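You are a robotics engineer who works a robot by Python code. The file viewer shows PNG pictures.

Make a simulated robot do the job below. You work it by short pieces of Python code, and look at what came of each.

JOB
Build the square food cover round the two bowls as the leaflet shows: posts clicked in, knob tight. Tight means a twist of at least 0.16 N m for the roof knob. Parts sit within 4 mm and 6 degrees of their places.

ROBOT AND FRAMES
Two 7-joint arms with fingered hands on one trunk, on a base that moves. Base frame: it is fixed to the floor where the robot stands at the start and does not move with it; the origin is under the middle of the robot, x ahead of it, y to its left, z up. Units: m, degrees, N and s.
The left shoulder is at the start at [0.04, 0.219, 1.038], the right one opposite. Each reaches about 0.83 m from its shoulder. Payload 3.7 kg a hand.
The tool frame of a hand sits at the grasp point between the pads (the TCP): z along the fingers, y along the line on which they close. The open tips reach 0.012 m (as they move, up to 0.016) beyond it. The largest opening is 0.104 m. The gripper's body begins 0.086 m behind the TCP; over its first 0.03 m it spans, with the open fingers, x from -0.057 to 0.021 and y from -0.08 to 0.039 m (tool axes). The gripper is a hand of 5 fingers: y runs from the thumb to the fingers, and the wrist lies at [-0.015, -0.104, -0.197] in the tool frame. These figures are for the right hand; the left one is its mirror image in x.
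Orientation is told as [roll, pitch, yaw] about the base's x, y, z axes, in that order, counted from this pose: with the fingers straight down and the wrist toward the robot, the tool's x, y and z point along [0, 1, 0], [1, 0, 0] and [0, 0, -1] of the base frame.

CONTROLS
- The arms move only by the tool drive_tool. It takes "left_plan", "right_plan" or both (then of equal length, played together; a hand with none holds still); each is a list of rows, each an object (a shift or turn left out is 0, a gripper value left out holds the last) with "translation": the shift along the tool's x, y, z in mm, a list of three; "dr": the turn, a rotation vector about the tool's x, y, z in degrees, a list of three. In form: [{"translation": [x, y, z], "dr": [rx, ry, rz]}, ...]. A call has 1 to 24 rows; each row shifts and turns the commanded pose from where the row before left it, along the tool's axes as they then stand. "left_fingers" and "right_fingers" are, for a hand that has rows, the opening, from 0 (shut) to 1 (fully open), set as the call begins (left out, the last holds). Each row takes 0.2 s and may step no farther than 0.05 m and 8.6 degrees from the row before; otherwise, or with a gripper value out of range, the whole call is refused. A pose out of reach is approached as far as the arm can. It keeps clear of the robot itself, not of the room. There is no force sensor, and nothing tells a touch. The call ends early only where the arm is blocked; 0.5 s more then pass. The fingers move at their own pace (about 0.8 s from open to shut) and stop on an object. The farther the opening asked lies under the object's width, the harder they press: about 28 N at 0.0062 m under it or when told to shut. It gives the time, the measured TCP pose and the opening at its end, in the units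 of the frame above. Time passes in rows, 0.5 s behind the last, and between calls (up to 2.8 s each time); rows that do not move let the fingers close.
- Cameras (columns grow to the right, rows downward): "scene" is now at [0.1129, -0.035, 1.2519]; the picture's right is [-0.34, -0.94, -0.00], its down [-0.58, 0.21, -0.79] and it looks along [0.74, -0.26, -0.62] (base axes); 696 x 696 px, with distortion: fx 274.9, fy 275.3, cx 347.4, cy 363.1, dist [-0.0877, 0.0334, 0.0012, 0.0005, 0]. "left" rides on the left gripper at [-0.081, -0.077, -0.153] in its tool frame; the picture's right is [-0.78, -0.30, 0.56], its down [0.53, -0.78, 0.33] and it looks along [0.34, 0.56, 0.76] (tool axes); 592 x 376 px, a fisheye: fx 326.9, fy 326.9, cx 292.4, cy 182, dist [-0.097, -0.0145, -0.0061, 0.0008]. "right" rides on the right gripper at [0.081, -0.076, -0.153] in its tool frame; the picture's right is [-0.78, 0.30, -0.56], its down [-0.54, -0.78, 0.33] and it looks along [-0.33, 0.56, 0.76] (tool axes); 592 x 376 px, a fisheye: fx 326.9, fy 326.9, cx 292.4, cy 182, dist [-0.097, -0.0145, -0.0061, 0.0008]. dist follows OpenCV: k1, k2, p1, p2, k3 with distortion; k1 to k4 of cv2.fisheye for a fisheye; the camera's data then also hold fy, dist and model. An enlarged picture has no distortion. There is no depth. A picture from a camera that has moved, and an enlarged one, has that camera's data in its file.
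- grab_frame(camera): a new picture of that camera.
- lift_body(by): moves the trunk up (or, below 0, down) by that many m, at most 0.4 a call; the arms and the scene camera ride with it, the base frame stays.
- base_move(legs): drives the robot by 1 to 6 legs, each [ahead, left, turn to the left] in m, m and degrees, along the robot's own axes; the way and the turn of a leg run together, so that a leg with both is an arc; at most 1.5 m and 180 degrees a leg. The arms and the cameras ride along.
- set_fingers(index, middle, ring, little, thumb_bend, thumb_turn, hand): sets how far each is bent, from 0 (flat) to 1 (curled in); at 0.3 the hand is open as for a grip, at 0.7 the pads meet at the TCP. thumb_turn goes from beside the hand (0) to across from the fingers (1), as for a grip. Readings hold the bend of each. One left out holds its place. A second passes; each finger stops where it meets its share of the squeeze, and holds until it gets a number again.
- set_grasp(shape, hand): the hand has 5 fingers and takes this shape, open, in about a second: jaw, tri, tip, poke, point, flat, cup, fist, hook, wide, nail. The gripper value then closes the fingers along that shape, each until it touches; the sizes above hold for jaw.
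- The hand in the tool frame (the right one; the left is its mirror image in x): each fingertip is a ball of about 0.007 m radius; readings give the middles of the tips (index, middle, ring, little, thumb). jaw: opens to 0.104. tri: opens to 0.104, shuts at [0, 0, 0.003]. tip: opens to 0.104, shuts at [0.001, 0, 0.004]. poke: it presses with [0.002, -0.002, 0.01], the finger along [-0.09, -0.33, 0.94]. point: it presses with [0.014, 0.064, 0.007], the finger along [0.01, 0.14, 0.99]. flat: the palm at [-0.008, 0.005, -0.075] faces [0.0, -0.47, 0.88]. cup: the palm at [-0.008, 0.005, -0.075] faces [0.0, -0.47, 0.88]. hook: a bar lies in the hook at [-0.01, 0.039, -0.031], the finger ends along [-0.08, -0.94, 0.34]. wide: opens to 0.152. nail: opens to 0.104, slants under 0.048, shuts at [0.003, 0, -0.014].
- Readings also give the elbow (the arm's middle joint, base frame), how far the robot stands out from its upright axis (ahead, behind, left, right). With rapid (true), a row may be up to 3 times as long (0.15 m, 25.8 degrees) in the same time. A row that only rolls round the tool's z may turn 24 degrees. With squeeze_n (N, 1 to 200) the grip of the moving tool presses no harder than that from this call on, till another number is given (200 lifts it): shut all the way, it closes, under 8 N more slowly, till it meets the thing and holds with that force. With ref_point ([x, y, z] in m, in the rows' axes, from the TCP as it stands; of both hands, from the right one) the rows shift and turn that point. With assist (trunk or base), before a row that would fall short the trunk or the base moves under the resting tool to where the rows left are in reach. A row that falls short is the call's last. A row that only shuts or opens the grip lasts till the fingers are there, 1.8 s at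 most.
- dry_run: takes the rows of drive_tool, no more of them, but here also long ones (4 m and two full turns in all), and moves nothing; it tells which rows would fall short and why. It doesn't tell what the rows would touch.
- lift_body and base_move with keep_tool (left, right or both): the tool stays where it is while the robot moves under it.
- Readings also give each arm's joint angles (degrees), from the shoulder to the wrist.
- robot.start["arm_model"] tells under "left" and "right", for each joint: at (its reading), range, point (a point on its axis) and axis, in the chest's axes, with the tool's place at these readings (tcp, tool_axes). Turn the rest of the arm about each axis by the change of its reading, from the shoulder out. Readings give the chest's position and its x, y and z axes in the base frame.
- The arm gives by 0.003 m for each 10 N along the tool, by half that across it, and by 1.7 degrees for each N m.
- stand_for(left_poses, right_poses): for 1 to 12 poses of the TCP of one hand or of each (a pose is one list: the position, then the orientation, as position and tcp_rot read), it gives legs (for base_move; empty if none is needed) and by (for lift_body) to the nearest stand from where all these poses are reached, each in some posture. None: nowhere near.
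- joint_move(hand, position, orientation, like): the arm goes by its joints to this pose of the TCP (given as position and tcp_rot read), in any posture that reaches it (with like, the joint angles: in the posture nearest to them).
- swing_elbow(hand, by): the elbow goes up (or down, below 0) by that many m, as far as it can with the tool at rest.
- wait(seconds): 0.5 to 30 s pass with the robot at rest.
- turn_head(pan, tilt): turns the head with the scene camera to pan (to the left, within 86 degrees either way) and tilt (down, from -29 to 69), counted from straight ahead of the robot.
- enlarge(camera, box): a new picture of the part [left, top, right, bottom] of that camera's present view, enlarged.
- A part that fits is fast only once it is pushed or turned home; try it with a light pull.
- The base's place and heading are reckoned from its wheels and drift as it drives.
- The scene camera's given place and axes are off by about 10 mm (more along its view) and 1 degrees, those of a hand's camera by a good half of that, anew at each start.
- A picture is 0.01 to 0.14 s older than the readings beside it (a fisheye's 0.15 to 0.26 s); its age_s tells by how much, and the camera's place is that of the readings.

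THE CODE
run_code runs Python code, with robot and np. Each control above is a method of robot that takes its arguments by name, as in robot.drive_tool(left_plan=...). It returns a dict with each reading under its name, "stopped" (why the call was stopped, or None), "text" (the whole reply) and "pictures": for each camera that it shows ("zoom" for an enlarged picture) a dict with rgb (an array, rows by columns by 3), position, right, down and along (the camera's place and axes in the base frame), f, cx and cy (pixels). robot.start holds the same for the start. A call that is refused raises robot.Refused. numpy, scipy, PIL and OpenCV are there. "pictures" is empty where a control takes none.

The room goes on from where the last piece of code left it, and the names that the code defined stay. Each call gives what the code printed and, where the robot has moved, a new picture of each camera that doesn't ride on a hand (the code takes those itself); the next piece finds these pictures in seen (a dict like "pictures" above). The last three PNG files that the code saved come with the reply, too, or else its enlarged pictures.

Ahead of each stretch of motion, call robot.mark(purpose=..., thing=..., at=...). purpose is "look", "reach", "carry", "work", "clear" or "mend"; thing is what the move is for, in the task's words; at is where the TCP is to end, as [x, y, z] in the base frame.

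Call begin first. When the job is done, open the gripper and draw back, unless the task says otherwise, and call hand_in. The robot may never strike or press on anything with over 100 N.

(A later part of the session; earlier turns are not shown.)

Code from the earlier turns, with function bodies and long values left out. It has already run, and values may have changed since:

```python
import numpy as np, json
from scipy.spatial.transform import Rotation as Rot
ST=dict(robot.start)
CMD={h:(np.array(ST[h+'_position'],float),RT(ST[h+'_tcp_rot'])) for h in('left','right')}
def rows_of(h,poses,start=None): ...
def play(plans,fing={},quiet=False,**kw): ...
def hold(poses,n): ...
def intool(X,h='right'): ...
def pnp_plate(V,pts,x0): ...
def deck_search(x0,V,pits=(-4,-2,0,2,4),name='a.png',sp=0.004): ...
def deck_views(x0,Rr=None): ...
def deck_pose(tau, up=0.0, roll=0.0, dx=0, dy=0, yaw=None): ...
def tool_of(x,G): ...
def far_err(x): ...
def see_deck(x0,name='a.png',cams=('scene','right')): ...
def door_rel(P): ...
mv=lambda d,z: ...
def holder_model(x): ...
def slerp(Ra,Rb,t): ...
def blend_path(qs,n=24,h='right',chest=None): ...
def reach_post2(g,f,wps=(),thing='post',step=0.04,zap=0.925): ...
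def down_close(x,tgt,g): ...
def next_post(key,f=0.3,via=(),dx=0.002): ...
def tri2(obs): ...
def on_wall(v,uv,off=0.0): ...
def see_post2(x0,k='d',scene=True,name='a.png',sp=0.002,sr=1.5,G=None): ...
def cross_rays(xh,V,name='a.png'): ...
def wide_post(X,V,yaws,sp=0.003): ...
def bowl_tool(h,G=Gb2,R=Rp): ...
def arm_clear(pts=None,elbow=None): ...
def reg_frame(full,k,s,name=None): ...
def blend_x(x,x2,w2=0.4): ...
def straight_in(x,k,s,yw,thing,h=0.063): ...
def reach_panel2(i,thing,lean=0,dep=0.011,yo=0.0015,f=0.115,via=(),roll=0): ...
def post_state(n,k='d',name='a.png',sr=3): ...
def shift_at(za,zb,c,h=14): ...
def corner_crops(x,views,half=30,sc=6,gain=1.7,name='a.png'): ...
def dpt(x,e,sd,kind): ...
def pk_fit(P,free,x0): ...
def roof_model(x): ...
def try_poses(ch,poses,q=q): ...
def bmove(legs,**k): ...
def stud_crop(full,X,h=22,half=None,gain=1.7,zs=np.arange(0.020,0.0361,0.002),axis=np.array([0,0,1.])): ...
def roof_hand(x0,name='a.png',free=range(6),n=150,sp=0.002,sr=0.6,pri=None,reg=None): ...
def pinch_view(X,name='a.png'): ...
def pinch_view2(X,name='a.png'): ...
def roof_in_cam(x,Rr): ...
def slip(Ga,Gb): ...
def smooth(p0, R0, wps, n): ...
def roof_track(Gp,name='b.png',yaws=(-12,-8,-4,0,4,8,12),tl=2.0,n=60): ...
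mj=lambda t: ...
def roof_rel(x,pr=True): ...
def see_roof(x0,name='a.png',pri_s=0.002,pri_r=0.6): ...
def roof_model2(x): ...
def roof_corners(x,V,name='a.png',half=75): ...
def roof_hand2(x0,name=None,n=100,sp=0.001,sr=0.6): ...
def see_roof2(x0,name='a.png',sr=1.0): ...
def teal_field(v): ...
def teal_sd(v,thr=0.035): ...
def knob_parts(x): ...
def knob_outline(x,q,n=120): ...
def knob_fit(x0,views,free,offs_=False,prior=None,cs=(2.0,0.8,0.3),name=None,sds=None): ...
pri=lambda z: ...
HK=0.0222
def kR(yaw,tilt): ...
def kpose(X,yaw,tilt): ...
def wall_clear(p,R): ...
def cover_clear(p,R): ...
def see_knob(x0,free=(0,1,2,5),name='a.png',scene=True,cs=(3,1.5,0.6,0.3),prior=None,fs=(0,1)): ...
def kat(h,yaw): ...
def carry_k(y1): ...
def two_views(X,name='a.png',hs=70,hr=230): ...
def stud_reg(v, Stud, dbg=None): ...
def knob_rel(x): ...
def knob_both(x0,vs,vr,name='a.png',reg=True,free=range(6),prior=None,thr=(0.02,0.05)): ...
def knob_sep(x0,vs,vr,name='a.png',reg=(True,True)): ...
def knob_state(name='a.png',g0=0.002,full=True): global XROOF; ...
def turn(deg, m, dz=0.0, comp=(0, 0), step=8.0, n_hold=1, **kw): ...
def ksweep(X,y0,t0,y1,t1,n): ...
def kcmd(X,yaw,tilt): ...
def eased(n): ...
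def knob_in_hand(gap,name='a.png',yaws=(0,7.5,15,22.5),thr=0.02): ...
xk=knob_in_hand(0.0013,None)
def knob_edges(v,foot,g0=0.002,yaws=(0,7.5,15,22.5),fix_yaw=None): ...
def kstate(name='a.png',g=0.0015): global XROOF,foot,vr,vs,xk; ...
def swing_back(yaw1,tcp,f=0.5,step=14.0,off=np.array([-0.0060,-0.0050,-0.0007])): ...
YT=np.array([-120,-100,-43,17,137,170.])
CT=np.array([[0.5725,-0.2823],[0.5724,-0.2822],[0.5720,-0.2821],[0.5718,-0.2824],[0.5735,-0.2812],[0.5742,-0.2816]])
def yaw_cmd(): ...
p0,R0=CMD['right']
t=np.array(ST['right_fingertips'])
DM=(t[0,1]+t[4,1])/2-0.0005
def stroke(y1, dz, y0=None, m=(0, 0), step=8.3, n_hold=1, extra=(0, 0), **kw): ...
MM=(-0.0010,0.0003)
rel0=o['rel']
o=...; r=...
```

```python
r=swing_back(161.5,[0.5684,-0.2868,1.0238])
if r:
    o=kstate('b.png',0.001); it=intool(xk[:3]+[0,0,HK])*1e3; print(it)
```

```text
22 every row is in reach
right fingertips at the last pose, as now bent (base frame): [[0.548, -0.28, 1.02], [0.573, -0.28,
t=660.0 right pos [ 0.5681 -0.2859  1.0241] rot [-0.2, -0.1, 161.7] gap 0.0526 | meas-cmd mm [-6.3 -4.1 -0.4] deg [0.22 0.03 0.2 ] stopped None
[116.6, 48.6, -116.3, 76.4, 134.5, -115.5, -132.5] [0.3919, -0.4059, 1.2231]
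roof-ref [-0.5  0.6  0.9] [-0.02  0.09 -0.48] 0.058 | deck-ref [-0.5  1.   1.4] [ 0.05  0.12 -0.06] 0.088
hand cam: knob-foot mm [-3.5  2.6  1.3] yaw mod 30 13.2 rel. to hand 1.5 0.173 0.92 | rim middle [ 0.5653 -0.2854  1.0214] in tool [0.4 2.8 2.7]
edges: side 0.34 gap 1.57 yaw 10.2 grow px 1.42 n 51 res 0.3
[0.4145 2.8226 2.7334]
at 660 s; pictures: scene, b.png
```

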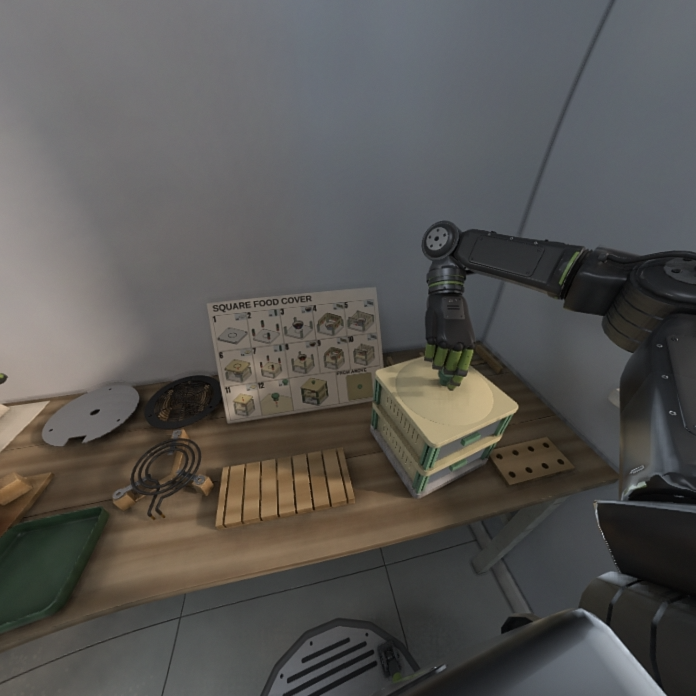

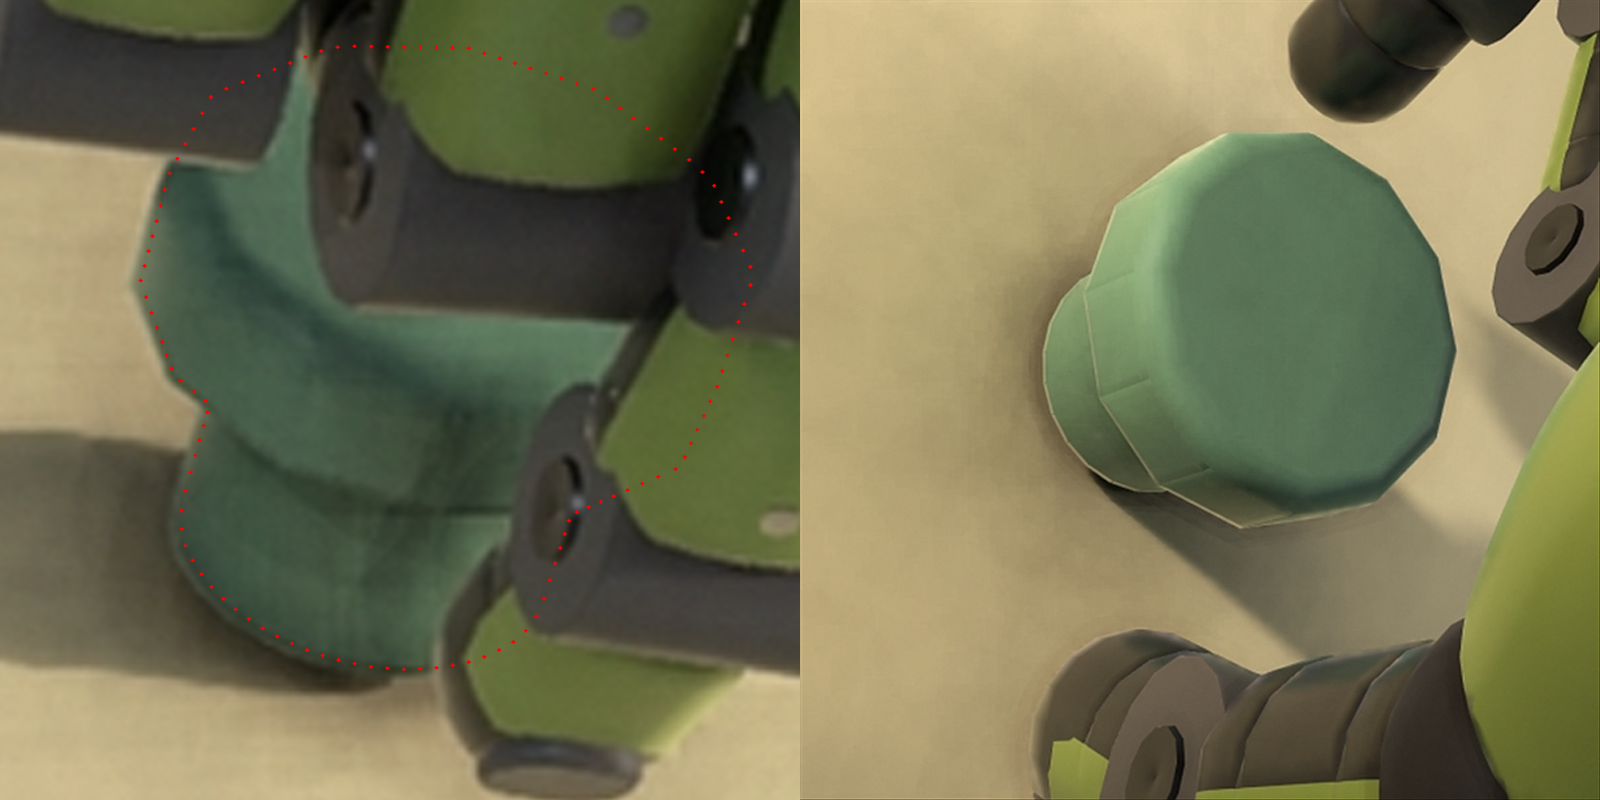

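```python
rel0=o['rel']
play({'right':[CMD['right']]},{'right':0.0},squeeze_n=5); t=np.array(ST['right_fingertips']); print(t[0],t[4]); DM=(t[0,1]+t[4,1])/2-0.0005
MM=(-0.0005,float(DM))
if 0.026<ST['right_finger_gap']<0.035 and abs(DM)<0.003:
    robot.mark(purpose='work',thing='roof knob',at=[0.567,-0.2875,1.023])
    for y1,dz in ((90,-0.0006),(17,-0.0002),(-55,-0.0002),(-110,-0.0002)):
        r=stroke(y1,dz,m=MM,extra=(0,-0.0003)); o=kstate('a.png',0.0007)
        if not(r and abs(o['rel']-rel0)<3 and abs(o['ryaw'])<1.2 and np.linalg.norm(o['rsh'][:2]-[-0.6,1.2])<2.2): print('stop at',y1); break
        rel0=o['rel']
```

```text
t=661.9 right pos [ 0.5681 -0.2861  1.0239] rot [-0.2, -0.1, 161.6] gap 0.0299 | meas-cmd mm [-6.3 -4.3 -0.6] deg [0.22 0.03 0.1 ] stopped None
[-0.0001  0.0216  0.0044] [-0.0001 -0.022   0.0026]
t=664.5 right pos [ 0.5676 -0.2869  1.0231] rot [0.0, -0.3, 89.8] gap 0.0288 | meas-cmd mm [-4.7 -5.6 -0.8] deg [ 0.3 -0.  -0.2] stopped None
[0.0001, 0.021, 0.0036] [0.0003, -0.0226, 0.0029] [123.9, 70.1, -117.3, 91.9, 136.5, -82.1, -71.5]
roof-ref [-0.6  0.8  0.9] [ 0.01  0.08 -0.55] 0.054 | deck-ref [-0.8  1.2  1.7] [0.12 0.08 0.01] 0.1
hand cam: knob-foot mm [-2.7  0.5  0.6] yaw mod 30 3.5 rel. to hand 3.7 0.091 0.83 | rim middle [ 0.5659 -0.2873  1.0207] in tool [ 1.7 -0.4  2.4]
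edges: side -0.38 gap 0.82 yaw 4.3 grow px 0.48 n 115 res 0.47
t=667.1 right pos [ 0.567  -0.2877  1.0232] rot [0.3, -0.2, 17.0] gap 0.0269 | meas-cmd mm [-5.3 -5.7 -0.5] deg [ 0.35 -0.1   0.  ] stopped None
[-0.0014, 0.0209, 0.0038] [0.0004, -0.0223, 0.003] [130.7, 84.8, -114.0, 122.0, 88.8, -67.2, 22.0]
roof-ref [-0.9  0.9  0.9] [-0.03  0.08 -0.57] 0.056 | deck-ref [-0.8  1.1  1.8] [0.04 0.03 0.01] 0.088
hand cam: knob-foot mm [0.7 0.8 1. ] yaw mod 30 18.7 rel. to hand 1.7 0.128 0.86 | rim middle [ 0.5691 -0.2869  1.0211] in tool [0.2 2.3 2.1]
edges: side -0.12 gap 0.81 yaw 18.8 grow px 0.27 n 136 res 0.46
t=669.5 right pos [ 0.567  -0.2882  1.0231] rot [0.1, -0.1, -54.9] gap 0.0258 | meas-cmd mm [-5.9 -5.5 -0.4] deg [-0.02 -0.14  0.1 ] stopped None
[-0.0006, 0.0211, 0.0044] [-0.0011, -0.0233, 0.0037] [133.7, 61.3, -122.0, 125.6, 75.8, -99.0, 111.2]
roof-ref [-0.6  0.4  1. ] [-0.01  0.06 -0.7 ] 0.05 | deck-ref [-0.7  1.   1.5] [ 0.1   0.06 -0.04] 0.103
hand cam: knob-foot mm [-1.6 -1.1  0.9] yaw mod 30 9.6 rel. to hand 4.5 0.145 0.77 | rim middle [ 0.5671 -0.2892  1.0211] in tool [-0.5  0.9  2. ]
edges: side -0.14 gap 0.69 yaw 10.3 grow px 0.43 n 87 res 0.43
t=671.4 right pos [ 0.5669 -0.2877  1.0229] rot [0.1, -0.1, -110.0] gap 0.0288 | meas-cmd mm [-5.8 -4.3 -0.4] deg [-0.13 -0.06  0.  ] stopped None
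[-0.0006, 0.0211, 0.0044] [-0.0007, -0.0236, 0.0025] [129.3, 44.6, -125.8, 104.8, 101.1, -112.7, 157.5]
roof-ref [0.2 0.3 1. ] [ 0.05  0.06 -0.85] 0.06 | deck-ref [-0.4  0.7  1.1] [-0.1   0.28 -0.16] 0.13
hand cam: knob-foot mm [-2.8 -2.2  1. ] yaw mod 30 17.5 rel. to hand 7.5 0.201 0.77 | rim middle [ 0.5667 -0.2905  1.0212] in tool [0.7 2.7 1.7]
edges: side -0.06 gap 0.46 yaw 17.2 grow px 0.21 n 146 res 0.46
at 671 s; pictures: scene, a.png
```

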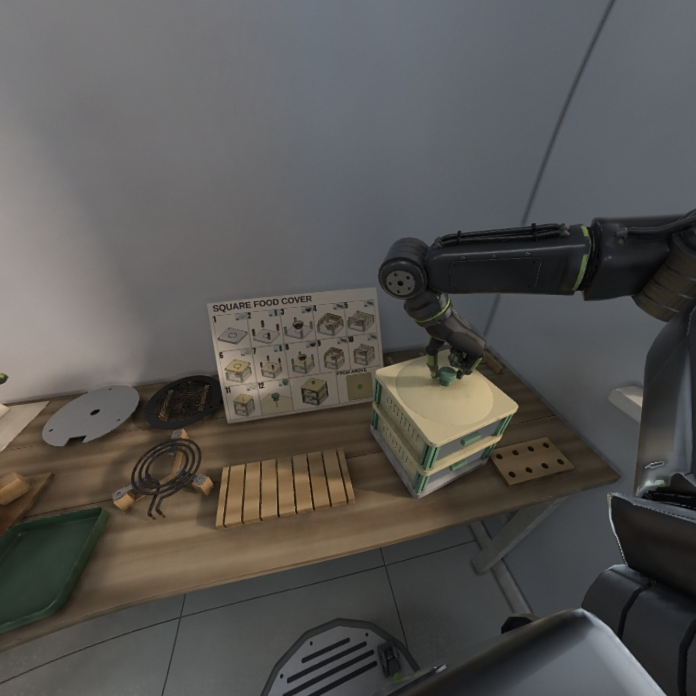

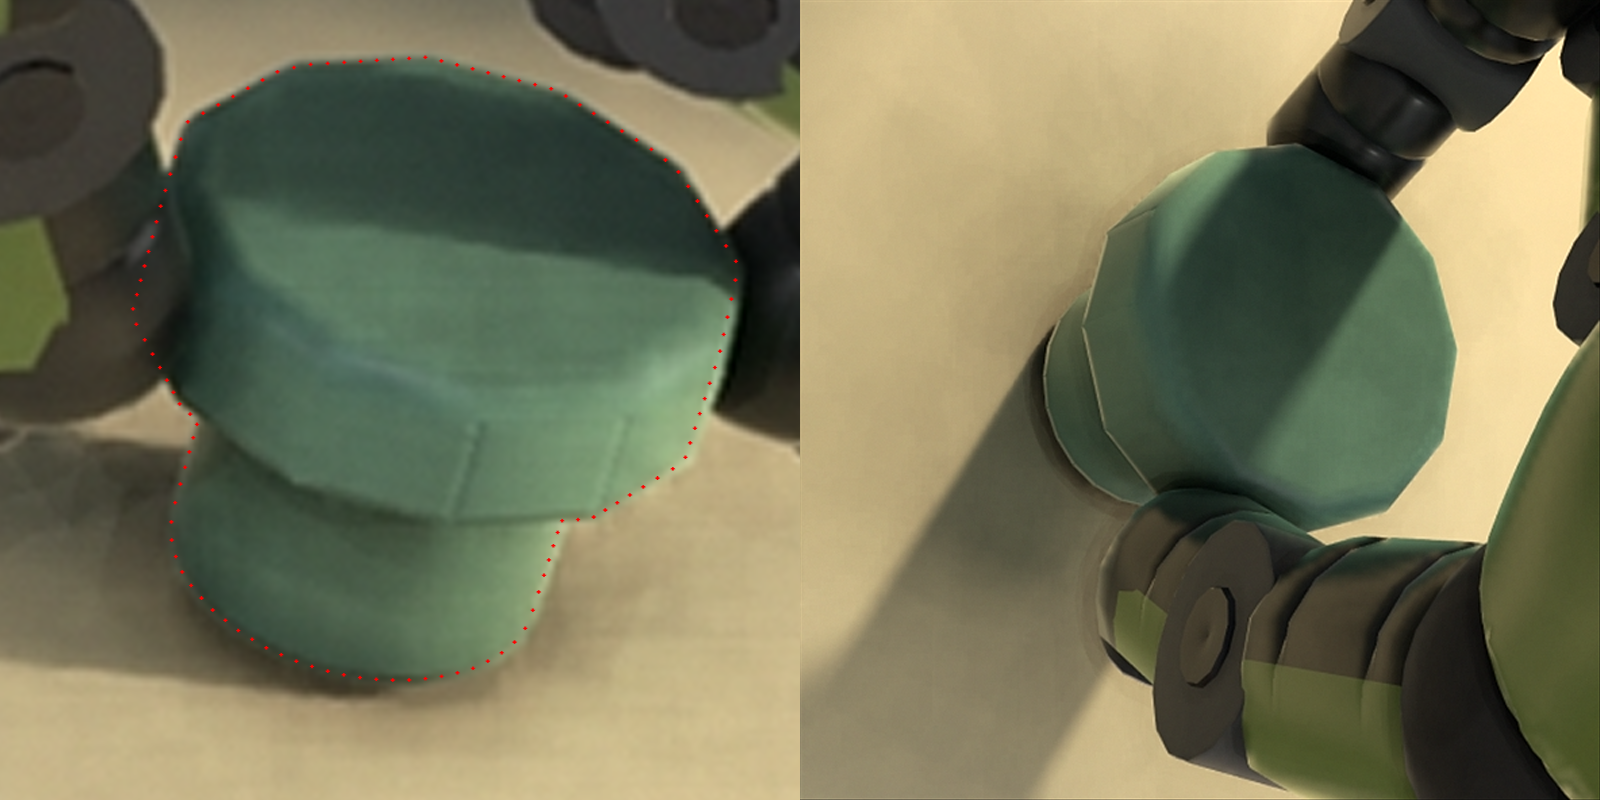

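```python
r=swing_back(137.3,[0.5683,-0.2872,1.0232])
if r:
    o=kstate('b.png',0.0004)
```

```text
20 every row is in reach
right fingertips at the last pose, as now bent (base frame): [[0.553, -0.273, 1.02], [0.576, -0.28
t=677.5 right pos [ 0.5684 -0.2871  1.024 ] rot [-0.2, -0.3, 137.4] gap 0.0515 | meas-cmd mm [-5.9 -4.9  0.1] deg [0.35 0.09 0.1 ] stopped None
[115.7, 55.0, -113.7, 77.7, 138.7, -107.1, -112.2] [0.3727, -0.4303, 1.2118]
roof-ref [-0.4  0.6  1. ] [ 0.    0.1  -0.59] 0.049 | deck-ref [-0.6  0.8  1.4] [ 0.05  0.08 -0.06] 0.093
hand cam: knob-foot mm [-4.3  0.6  0.5] yaw mod 30 16.8 rel. to hand 29.4 0.099 0.89 | rim middle [ 0.5647 -0.2874  1.0207] in tool [2.8 2.5 3.3]
edges: side -0.03 gap 0.64 yaw 15.6 grow px 0.41 n 95 res 0.44
at 678 s; pictures: scene, b.png
```

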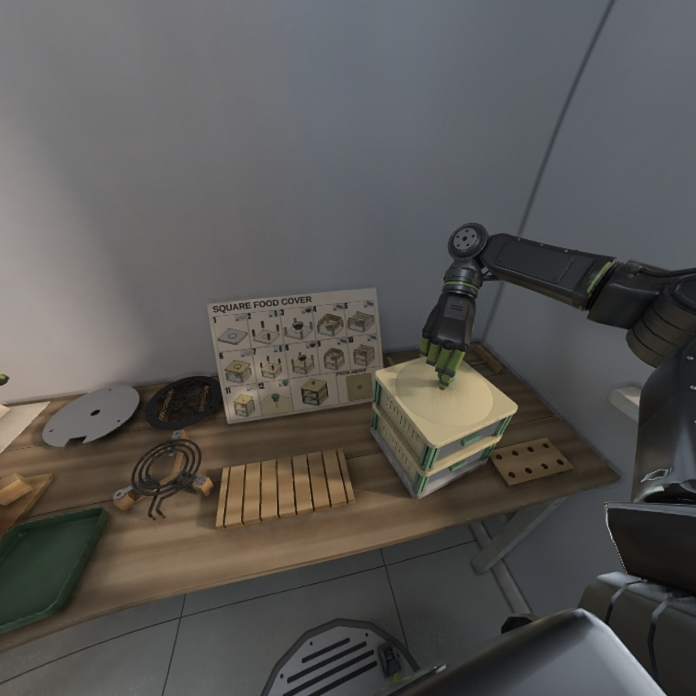

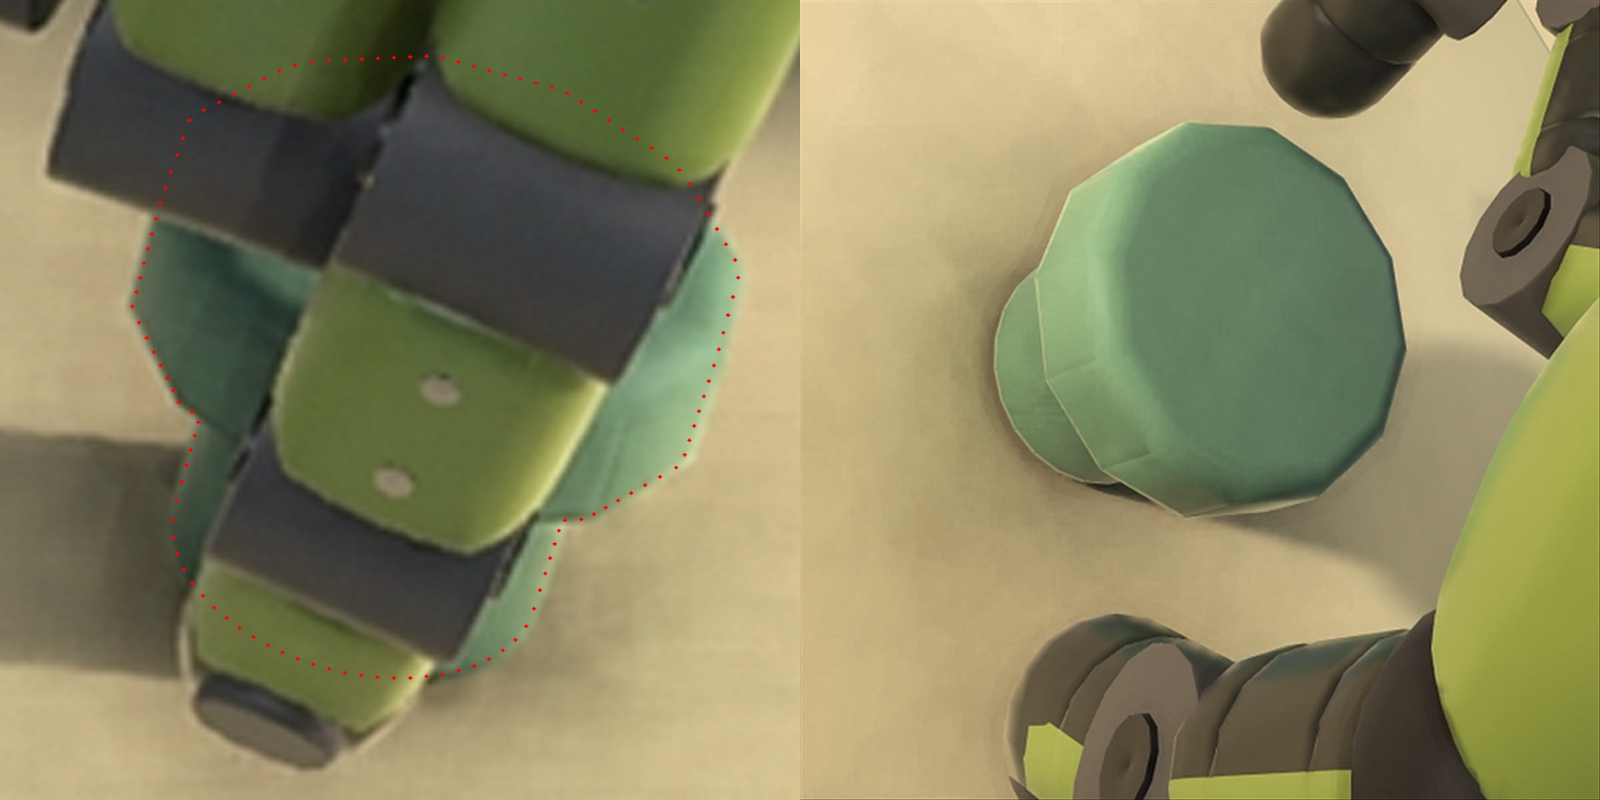

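```python
rel0=o['rel']
play({'right':[CMD['right']]},{'right':0.0},squeeze_n=6); t=np.array(ST['right_fingertips']); print(t[0],t[4]); DM=(t[0,1]+t[4,1])/2-0.0005
MM=(0.0002,float(DM))
if 0.026<ST['right_finger_gap']<0.035 and abs(DM)<0.003:
    robot.mark(purpose='work',thing='roof knob',at=[0.567,-0.2875,1.022])
    for y1,dz in ((92,-0.0009),(47,-0.0002),(2,-0.0002),(-43,-0.0001)):
        r=stroke(y1,dz,m=MM,extra=(0,-0.0003)); o=kstate('a.png',0.0002)
        if not(r and abs(o['rel']-rel0)<3.5 and abs(o['ryaw'])<1.2 and np.linalg.norm(o['rsh'][:2]-[-0.6,1.0])<2.2): print('stop at',y1); break
        rel0=o['rel']
```

```text
t=679.2 right pos [ 0.5682 -0.2869  1.0241] rot [-0.2, -0.3, 137.3] gap 0.0284 | meas-cmd mm [-6.1 -4.7  0.2] deg [ 0.35  0.08 -0.  ] stopped None
[0.0001 0.0194 0.0043] [-0.0003 -0.0248  0.0028]
at 679 s; pictures: scene
```

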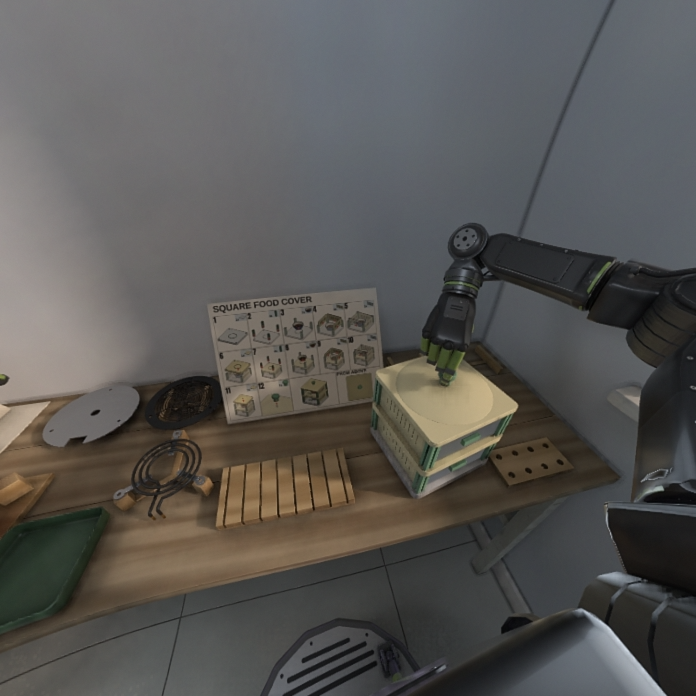

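```python
o=kstate('a.png',0.0004)
```

```text
roof-ref [ 1.3 -1.4  1.3] [ 0.01  0.06 -0.25] 0.052 | deck-ref [-0.7  1.2  2. ] [0.22 0.11 0.02] 0.136
hand cam: knob-foot mm [-3.9  1.3  0.4] yaw mod 30 16.6 rel. to hand 29.3 0.077 0.87 | rim middle [ 0.5667 -0.2887  1.0209] in tool [ 2.4 -0.1  3.2]
edges: side -0.06 gap 0.55 yaw 16.8 grow px 0.32 n 108 res 0.46
at 679 s; pictures: a.png
```

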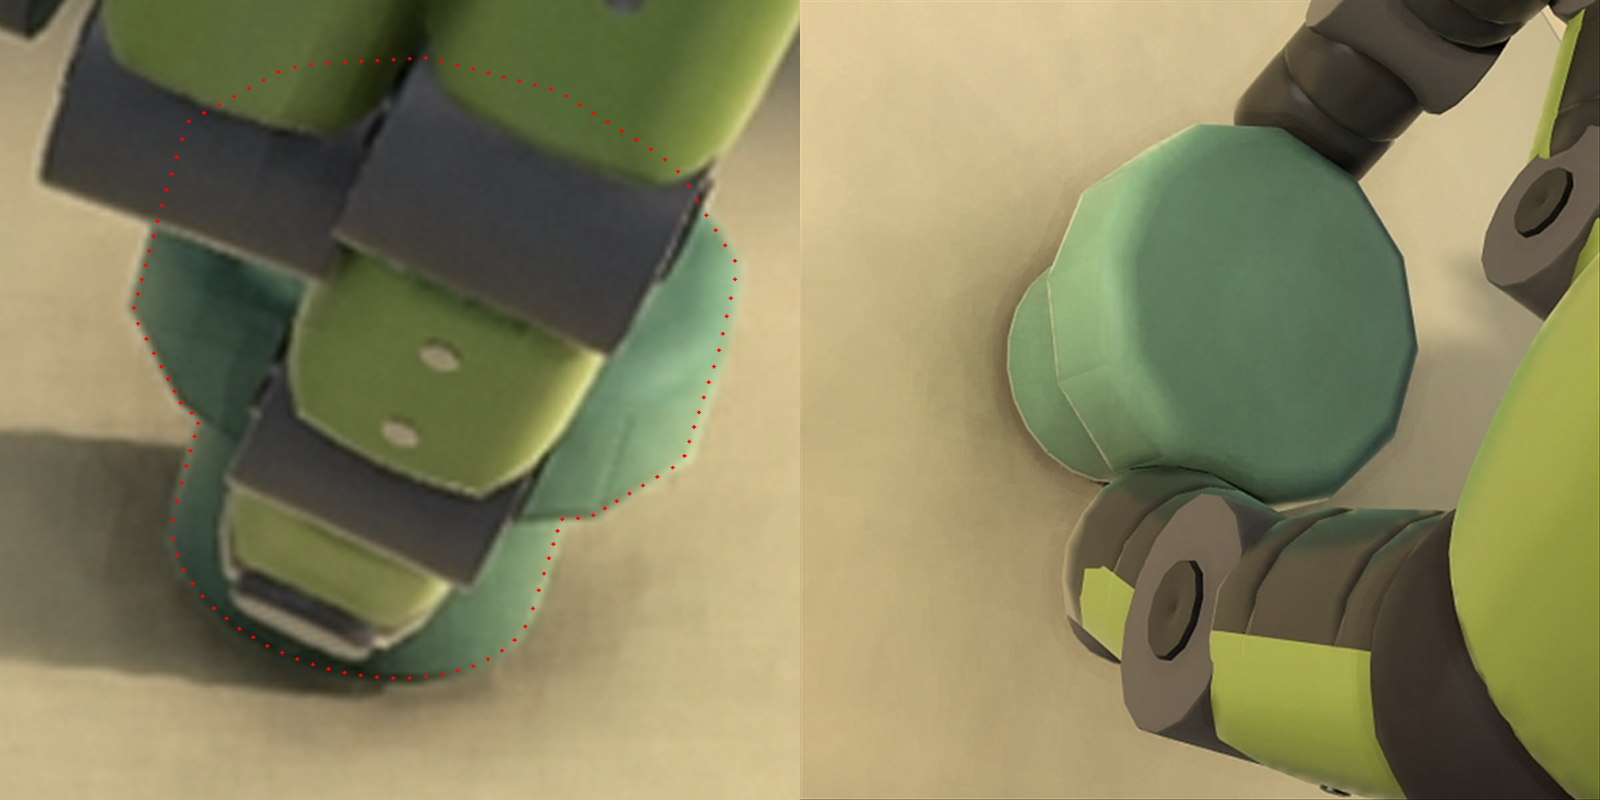

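```python
def stroke(y1,dz,y0=None,m=(0,0),step=8.3,n_hold=1,extra=(0,0),bl=50,**kw):
    y0=yaw_cmd() if y0 is None else y0; p0=CMD['right'][0]; d=abs(y1-y0); n=int(np.ceil(d/step))+(1 if d>2*step else 0); w=np.ones(n)
    if d>2*step: w[0]=w[-1]=0.5
    f=lambda y:np.array([np.interp(y,YT,CT[:,0]),np.interp(y,YT,CT[:,1])])-kR(y,0)[:2,:2]@np.array(m)+np.array(extra)
    e0=p0[:2]-f(y0); ps=[]
    for s in np.cumsum(w)/w.sum():
        y=y0+(y1-y0)*s; ps.append((np.r_[f(y)+e0*max(0,1-abs(y-y0)/bl),p0[2]+dz*s],kR(y,0)))
    r=robot.dry_run(right_plan=rows_of('right',ps[:24]))
    if 'every row is in reach' not in r['text']: print(r['text']); return None
    r=play({'right':hold(ps,n_hold)},**kw); t=ST['right_fingertips']; print(t[0],t[4],ST['right_joint angles']); return r
rel0=o['rel']; MM=(0.0004,-0.0026)
robot.mark(purpose='work',thing='roof knob',at=[0.568,-0.2865,1.022])
for y1,dz in ((92,-0.0009),(47,-0.0002),(2,-0.0002),(-43,-0.0001)):
    r=stroke(y1,dz,m=MM,extra=(0,-0.0003),bl=8); o=kstate('a.png',0.0002)
    if not(r and abs(o['rel']-rel0)<3.5 and abs(o['ryaw'])<1.2 and np.linalg.norm(o['rsh'][:2]-[-0.6,1.0])<2.2): print('stop at',y1); break
    rel0=o['rel']
```

```text
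t=681.0 right pos [ 0.5675 -0.2864  1.0233] rot [0.3, -0.3, 91.9] gap 0.026 | meas-cmd mm [-5.7 -7.1  0.3] deg [ 0.29  0.31 -0.1 ] stopped None
[0.0008, 0.0188, 0.0041] [-0.0013, -0.0237, 0.0033] [124.4, 68.9, -118.4, 91.2, 137.4, -82.8, -73.4]
roof-ref [-0.6  1.   1. ] [-0.05  0.18 -0.55] 0.054 | deck-ref [-0.8  1.1  1.7] [-0.1   0.28 -0.15] 0.115
hand cam: knob-foot mm [-2.4  2.6  0.3] yaw mod 30 3.9 rel. to hand 2.0 0.109 0.88 | rim middle [ 0.5663 -0.2849  1.0206] in tool [1.1 1.5 2.7]
edges: side -0.64 gap -0.16 yaw 4.0 grow px 1.01 n 134 res 0.76
t=683.2 right pos [ 0.5691 -0.2866  1.0236] rot [0.2, -0.1, 47.2] gap 0.0261 | meas-cmd mm [-5.2 -5.8  0.8] deg [0.21 0.08 0.2 ] stopped None
[0.0008, 0.0188, 0.0041] [-0.0004, -0.0241, 0.0033] [130.8, 81.9, -117.5, 110.3, 112.4, -65.3, -20.9]
roof-ref [-0.5  1.1  0.9] [-0.05  0.12 -0.5 ] 0.057 | deck-ref [-0.8  1.2  1.8] [ 0.    0.12 -0.04] 0.092
hand cam: knob-foot mm [-2.   1.2  0.1] yaw mod 30 17.5 rel. to hand 0.3 0.114 0.83 | rim middle [ 0.5668 -0.2862  1.0202] in tool [ 1.9 -1.3  3.4]
edges: side -0.08 gap 0.18 yaw 17.8 grow px 0.38 n 155 res 0.49
t=684.9 right pos [ 0.5683 -0.2883  1.0234] rot [0.1, -0.1, 2.1] gap 0.0261 | meas-cmd mm [-6.2 -5.4  0.8] deg [ 0.1 -0.1  0.1] stopped None
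[0.0008, 0.0188, 0.0041] [-0.0004, -0.0241, 0.0033] [134.9, 82.3, -118.9, 126.1, 79.1, -71.4, 43.3]
roof-ref [-0.6  1.1  0.9] [-0.04  0.15 -0.54] 0.053 | deck-ref [-0.7  1.2  1.8] [-0.01  0.14 -0.06] 0.101
hand cam: knob-foot mm [ 0.  -0.8  0.3] yaw mod 30 2.2 rel. to hand 0.1 0.08 0.88 | rim middle [ 0.5688 -0.2883  1.0204] in tool [-0.   0.5  3. ]
edges: side -0.02 gap -0.02 yaw 2.2 grow px 0.44 n 119 res 0.46
t=686.8 right pos [ 0.5671 -0.2906  1.0232] rot [0.2, -0.2, -43.0] gap 0.0261 | meas-cmd mm [-6.5 -6.1  0.7] deg [ 0.01 -0.28  0.  ] stopped None
[0.0008, 0.0188, 0.0041] [0.0013, -0.0243, 0.0025] [137.3, 65.8, -124.7, 127.9, 73.1, -92.5, 98.8]
roof-ref [-0.4  0.5  0.9] [-0.    0.08 -0.59] 0.063 | deck-ref [-0.7  0.9  1.6] [ 0.06  0.05 -0.04] 0.109
hand cam: knob-foot mm [ 0.3 -1.5  0.5] yaw mod 30 16.5 rel. to hand 29.5 0.171 0.82 | rim middle [ 0.5693 -0.2896  1.0206] in tool [2.2 0.9 2.6]
edges: side -0.03 gap 0.11 yaw 15.9 grow px 0.44 n 116 res 0.33
at 687 s; pictures: scene, a.png
```

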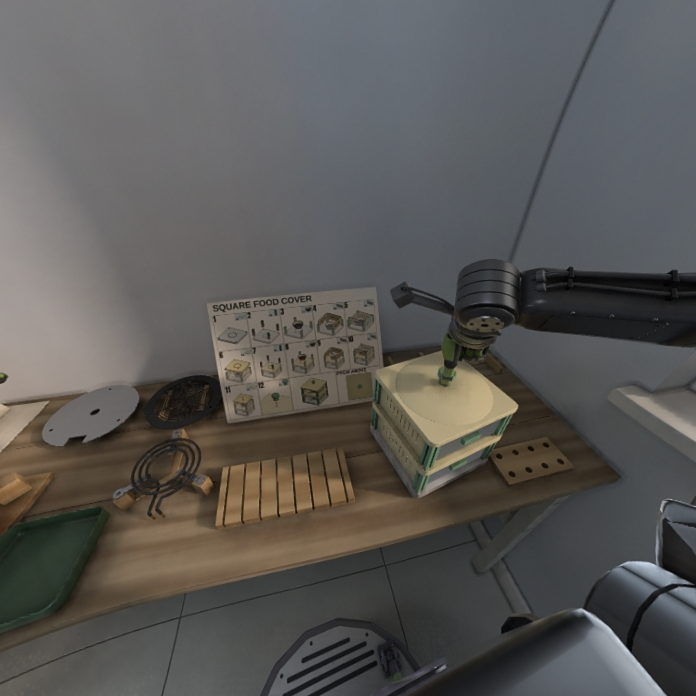

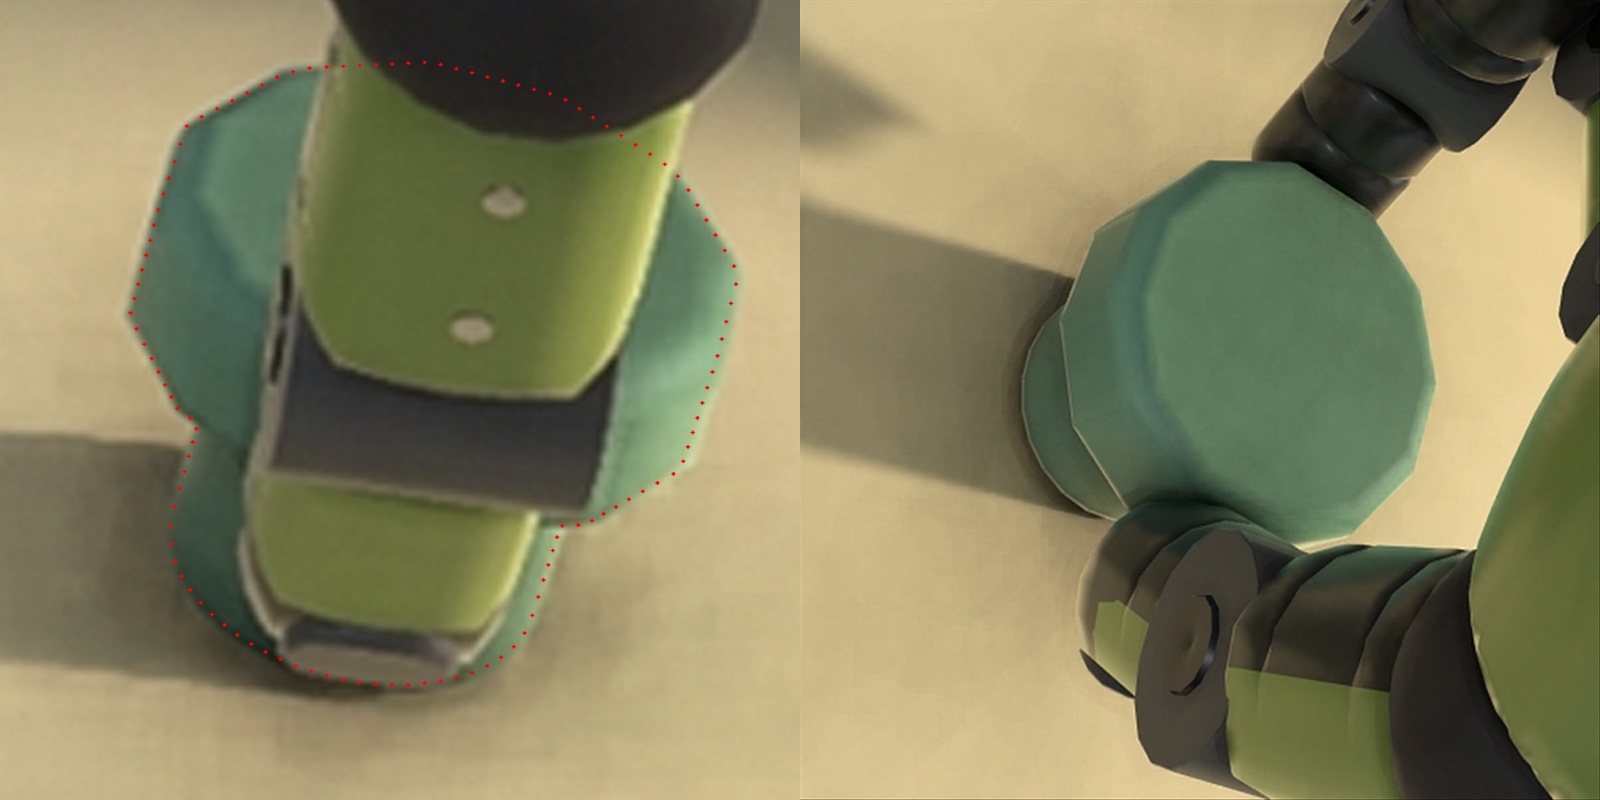

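```python
rel0=o['rel']
for y1 in (-66,-88,-110):
    r=stroke(y1,-0.0001,m=MM,extra=(0,-0.0001),bl=20); o=kstate('a.png',0.0)
    if not(r and abs(o['rel']-rel0)<3.0 and abs(o['ryaw'])<1.2 and np.linalg.norm(o['rsh'][:2]-[-0.6,1.0])<2.2): print('stop at',y1); break
    rel0=o['rel']
```

```text
t=687.9 right pos [ 0.5672 -0.2902  1.0229] rot [0.0, -0.1, -66.1] gap 0.0261 | meas-cmd mm [-5.7 -5.4  0.5] deg [-0.09 -0.04 -0.1 ] stopped None
[0.0008, 0.0188, 0.0041] [0.0002, -0.0235, 0.0031] [133.3, 56.7, -123.1, 122.1, 80.2, -102.8, 121.8]
roof-ref [0.4 0.9 1. ] [-0.04  0.13 -0.67] 0.058 | deck-ref [-0.7  1.1  1.9] [-0.15  0.25 -0.14] 0.104
hand cam: knob-foot mm [-1.2 -0.1  0.1] yaw mod 30 24.5 rel. to hand 0.6 0.136 0.79 | rim middle [ 0.5686 -0.2878  1.0202] in tool [ 2.2 -1.6  2.7]
edges: side -0.31 gap -0.3 yaw 29.2 grow px 0.6 n 103 res 0.6
t=689.0 right pos [ 0.5669 -0.2887  1.0222] rot [0.1, -0.2, -88.0] gap 0.0261 | meas-cmd mm [-5.1 -3.8 -0.1] deg [-0.2  -0.11  0.  ] stopped None
[0.0008, 0.0188, 0.0041] [0.0002, -0.0235, 0.0031] [130.5, 50.0, -123.3, 114.3, 89.6, -109.4, 140.7]
roof-ref [0.2 0.7 0.9] [-0.02  0.13 -0.67] 0.06 | deck-ref [-0.7  1.   1.7] [-0.09  0.22 -0.14] 0.107
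hand cam: knob-foot mm [-1.6 -0.5 -0.1] yaw mod 30 3.1 rel. to hand 1.1 0.213 0.73 | rim middle [ 0.568  -0.2883  1.02  ] in tool [ 1.1 -0.3  2.2]
edges: side -0.4 gap -0.41 yaw 3.5 grow px 0.64 n 128 res 0.51
t=690.4 right pos [ 0.566  -0.2893  1.0227] rot [0.1, 0.0, -109.9] gap 0.0261 | meas-cmd mm [-5.2 -4.6  0.5] deg [-0.03 -0.09  0.1 ] stopped None
[0.0008, 0.0188, 0.0041] [0.0002, -0.0235, 0.0031] [131.0, 44.1, -128.2, 105.0, 101.8, -111.1, 156.7]
roof-ref [0.1 0.1 0.9] [-0.01  0.09 -0.63] 0.062 | deck-ref [-0.6  0.8  1.3] [-0.02 -0.1  -0.12] 0.159
hand cam: knob-foot mm [-3.5 -2.5  0.3] yaw mod 30 11.2 rel. to hand 1.1 0.163 0.8 | rim middle [ 0.5659 -0.291   1.0204] in tool [0.5 1.6 2.3]
edges: side -0.03 gap -0.27 yaw 9.5 grow px 0.3 n 160 res 0.52
at 690 s; pictures: scene, a.png
```

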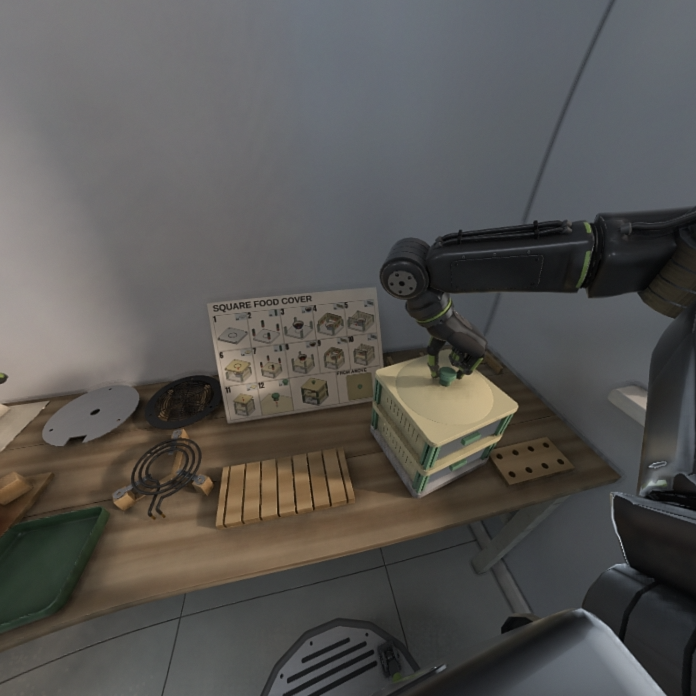

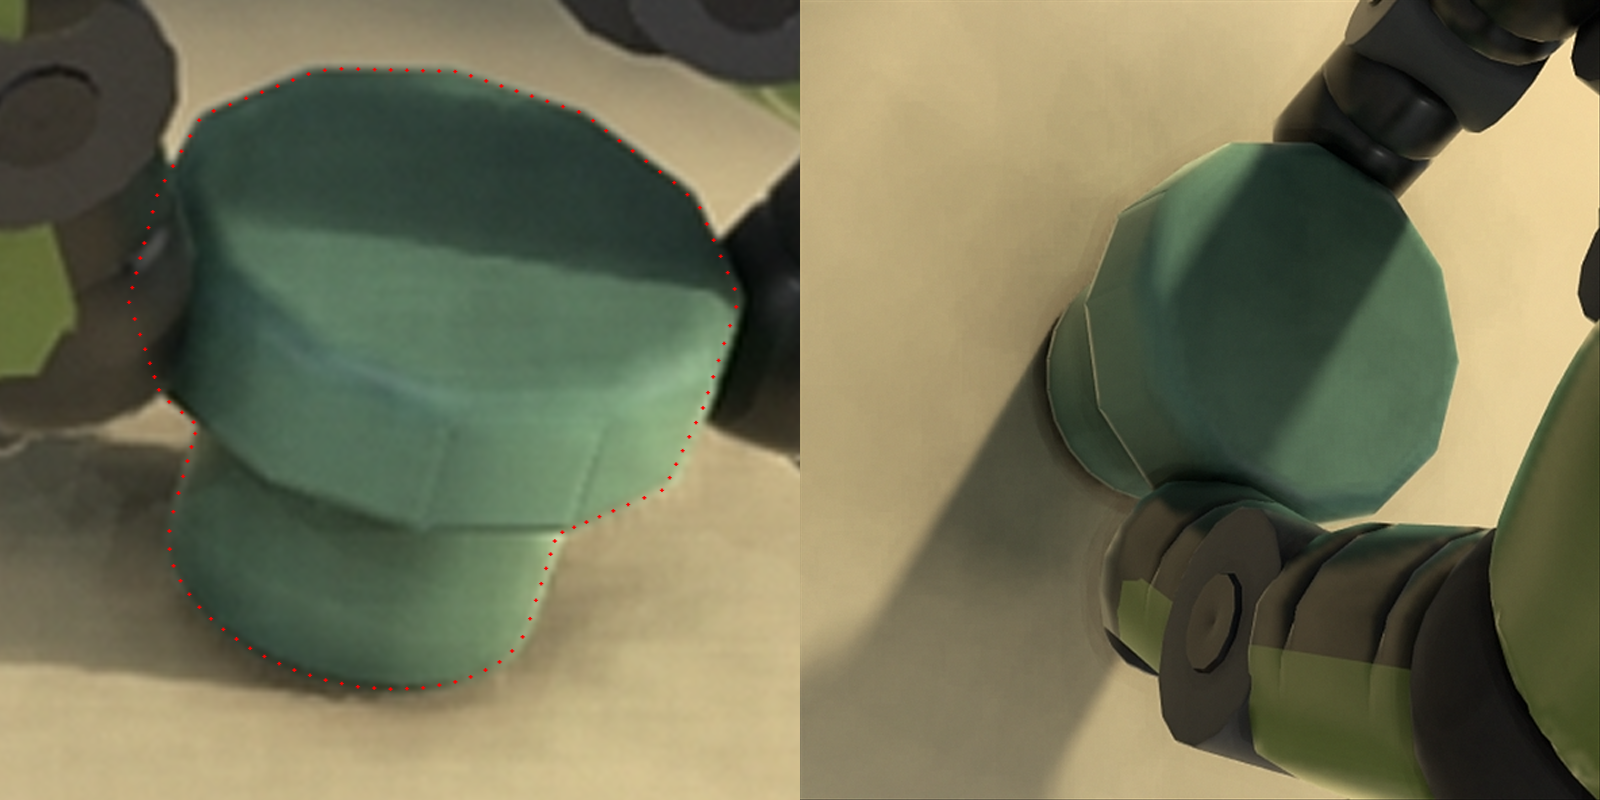

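```python
r=swing_back(160.7,[0.5679,-0.2872,1.0222])
if r:
    o=kstate('b.png',-0.0003)
```

```text
22 every row is in reach
right fingertips at the last pose, as now bent (base frame): [[0.55, -0.282, 1.019], [0.573, -0.28
t=696.7 right pos [ 0.5681 -0.2881  1.0225] rot [0.0, -0.2, 160.9] gap 0.0532 | meas-cmd mm [-5.8 -5.9 -0.4] deg [0.07 0.19 0.2 ] stopped None
[116.6, 48.8, -116.9, 76.6, 134.8, -114.9, -132.1] [0.3938, -0.4058, 1.2219]
roof-ref [-0.   0.6  0.9] [-0.    0.11 -0.59] 0.056 | deck-ref [-0.6  0.9  1.4] [ 0.08  0.12 -0.11] 0.154
hand cam: knob-foot mm [-4.  -0.7 -0.6] yaw mod 30 13.0 rel. to hand 2.1 0.254 0.82 | rim middle [ 0.5653 -0.2887  1.0195] in tool [1.5 2.4 3. ]
edges: side 0.4 gap 0.29 yaw 9.6 grow px 1.8 n 55 res 0.25
at 697 s; pictures: scene, b.png
```

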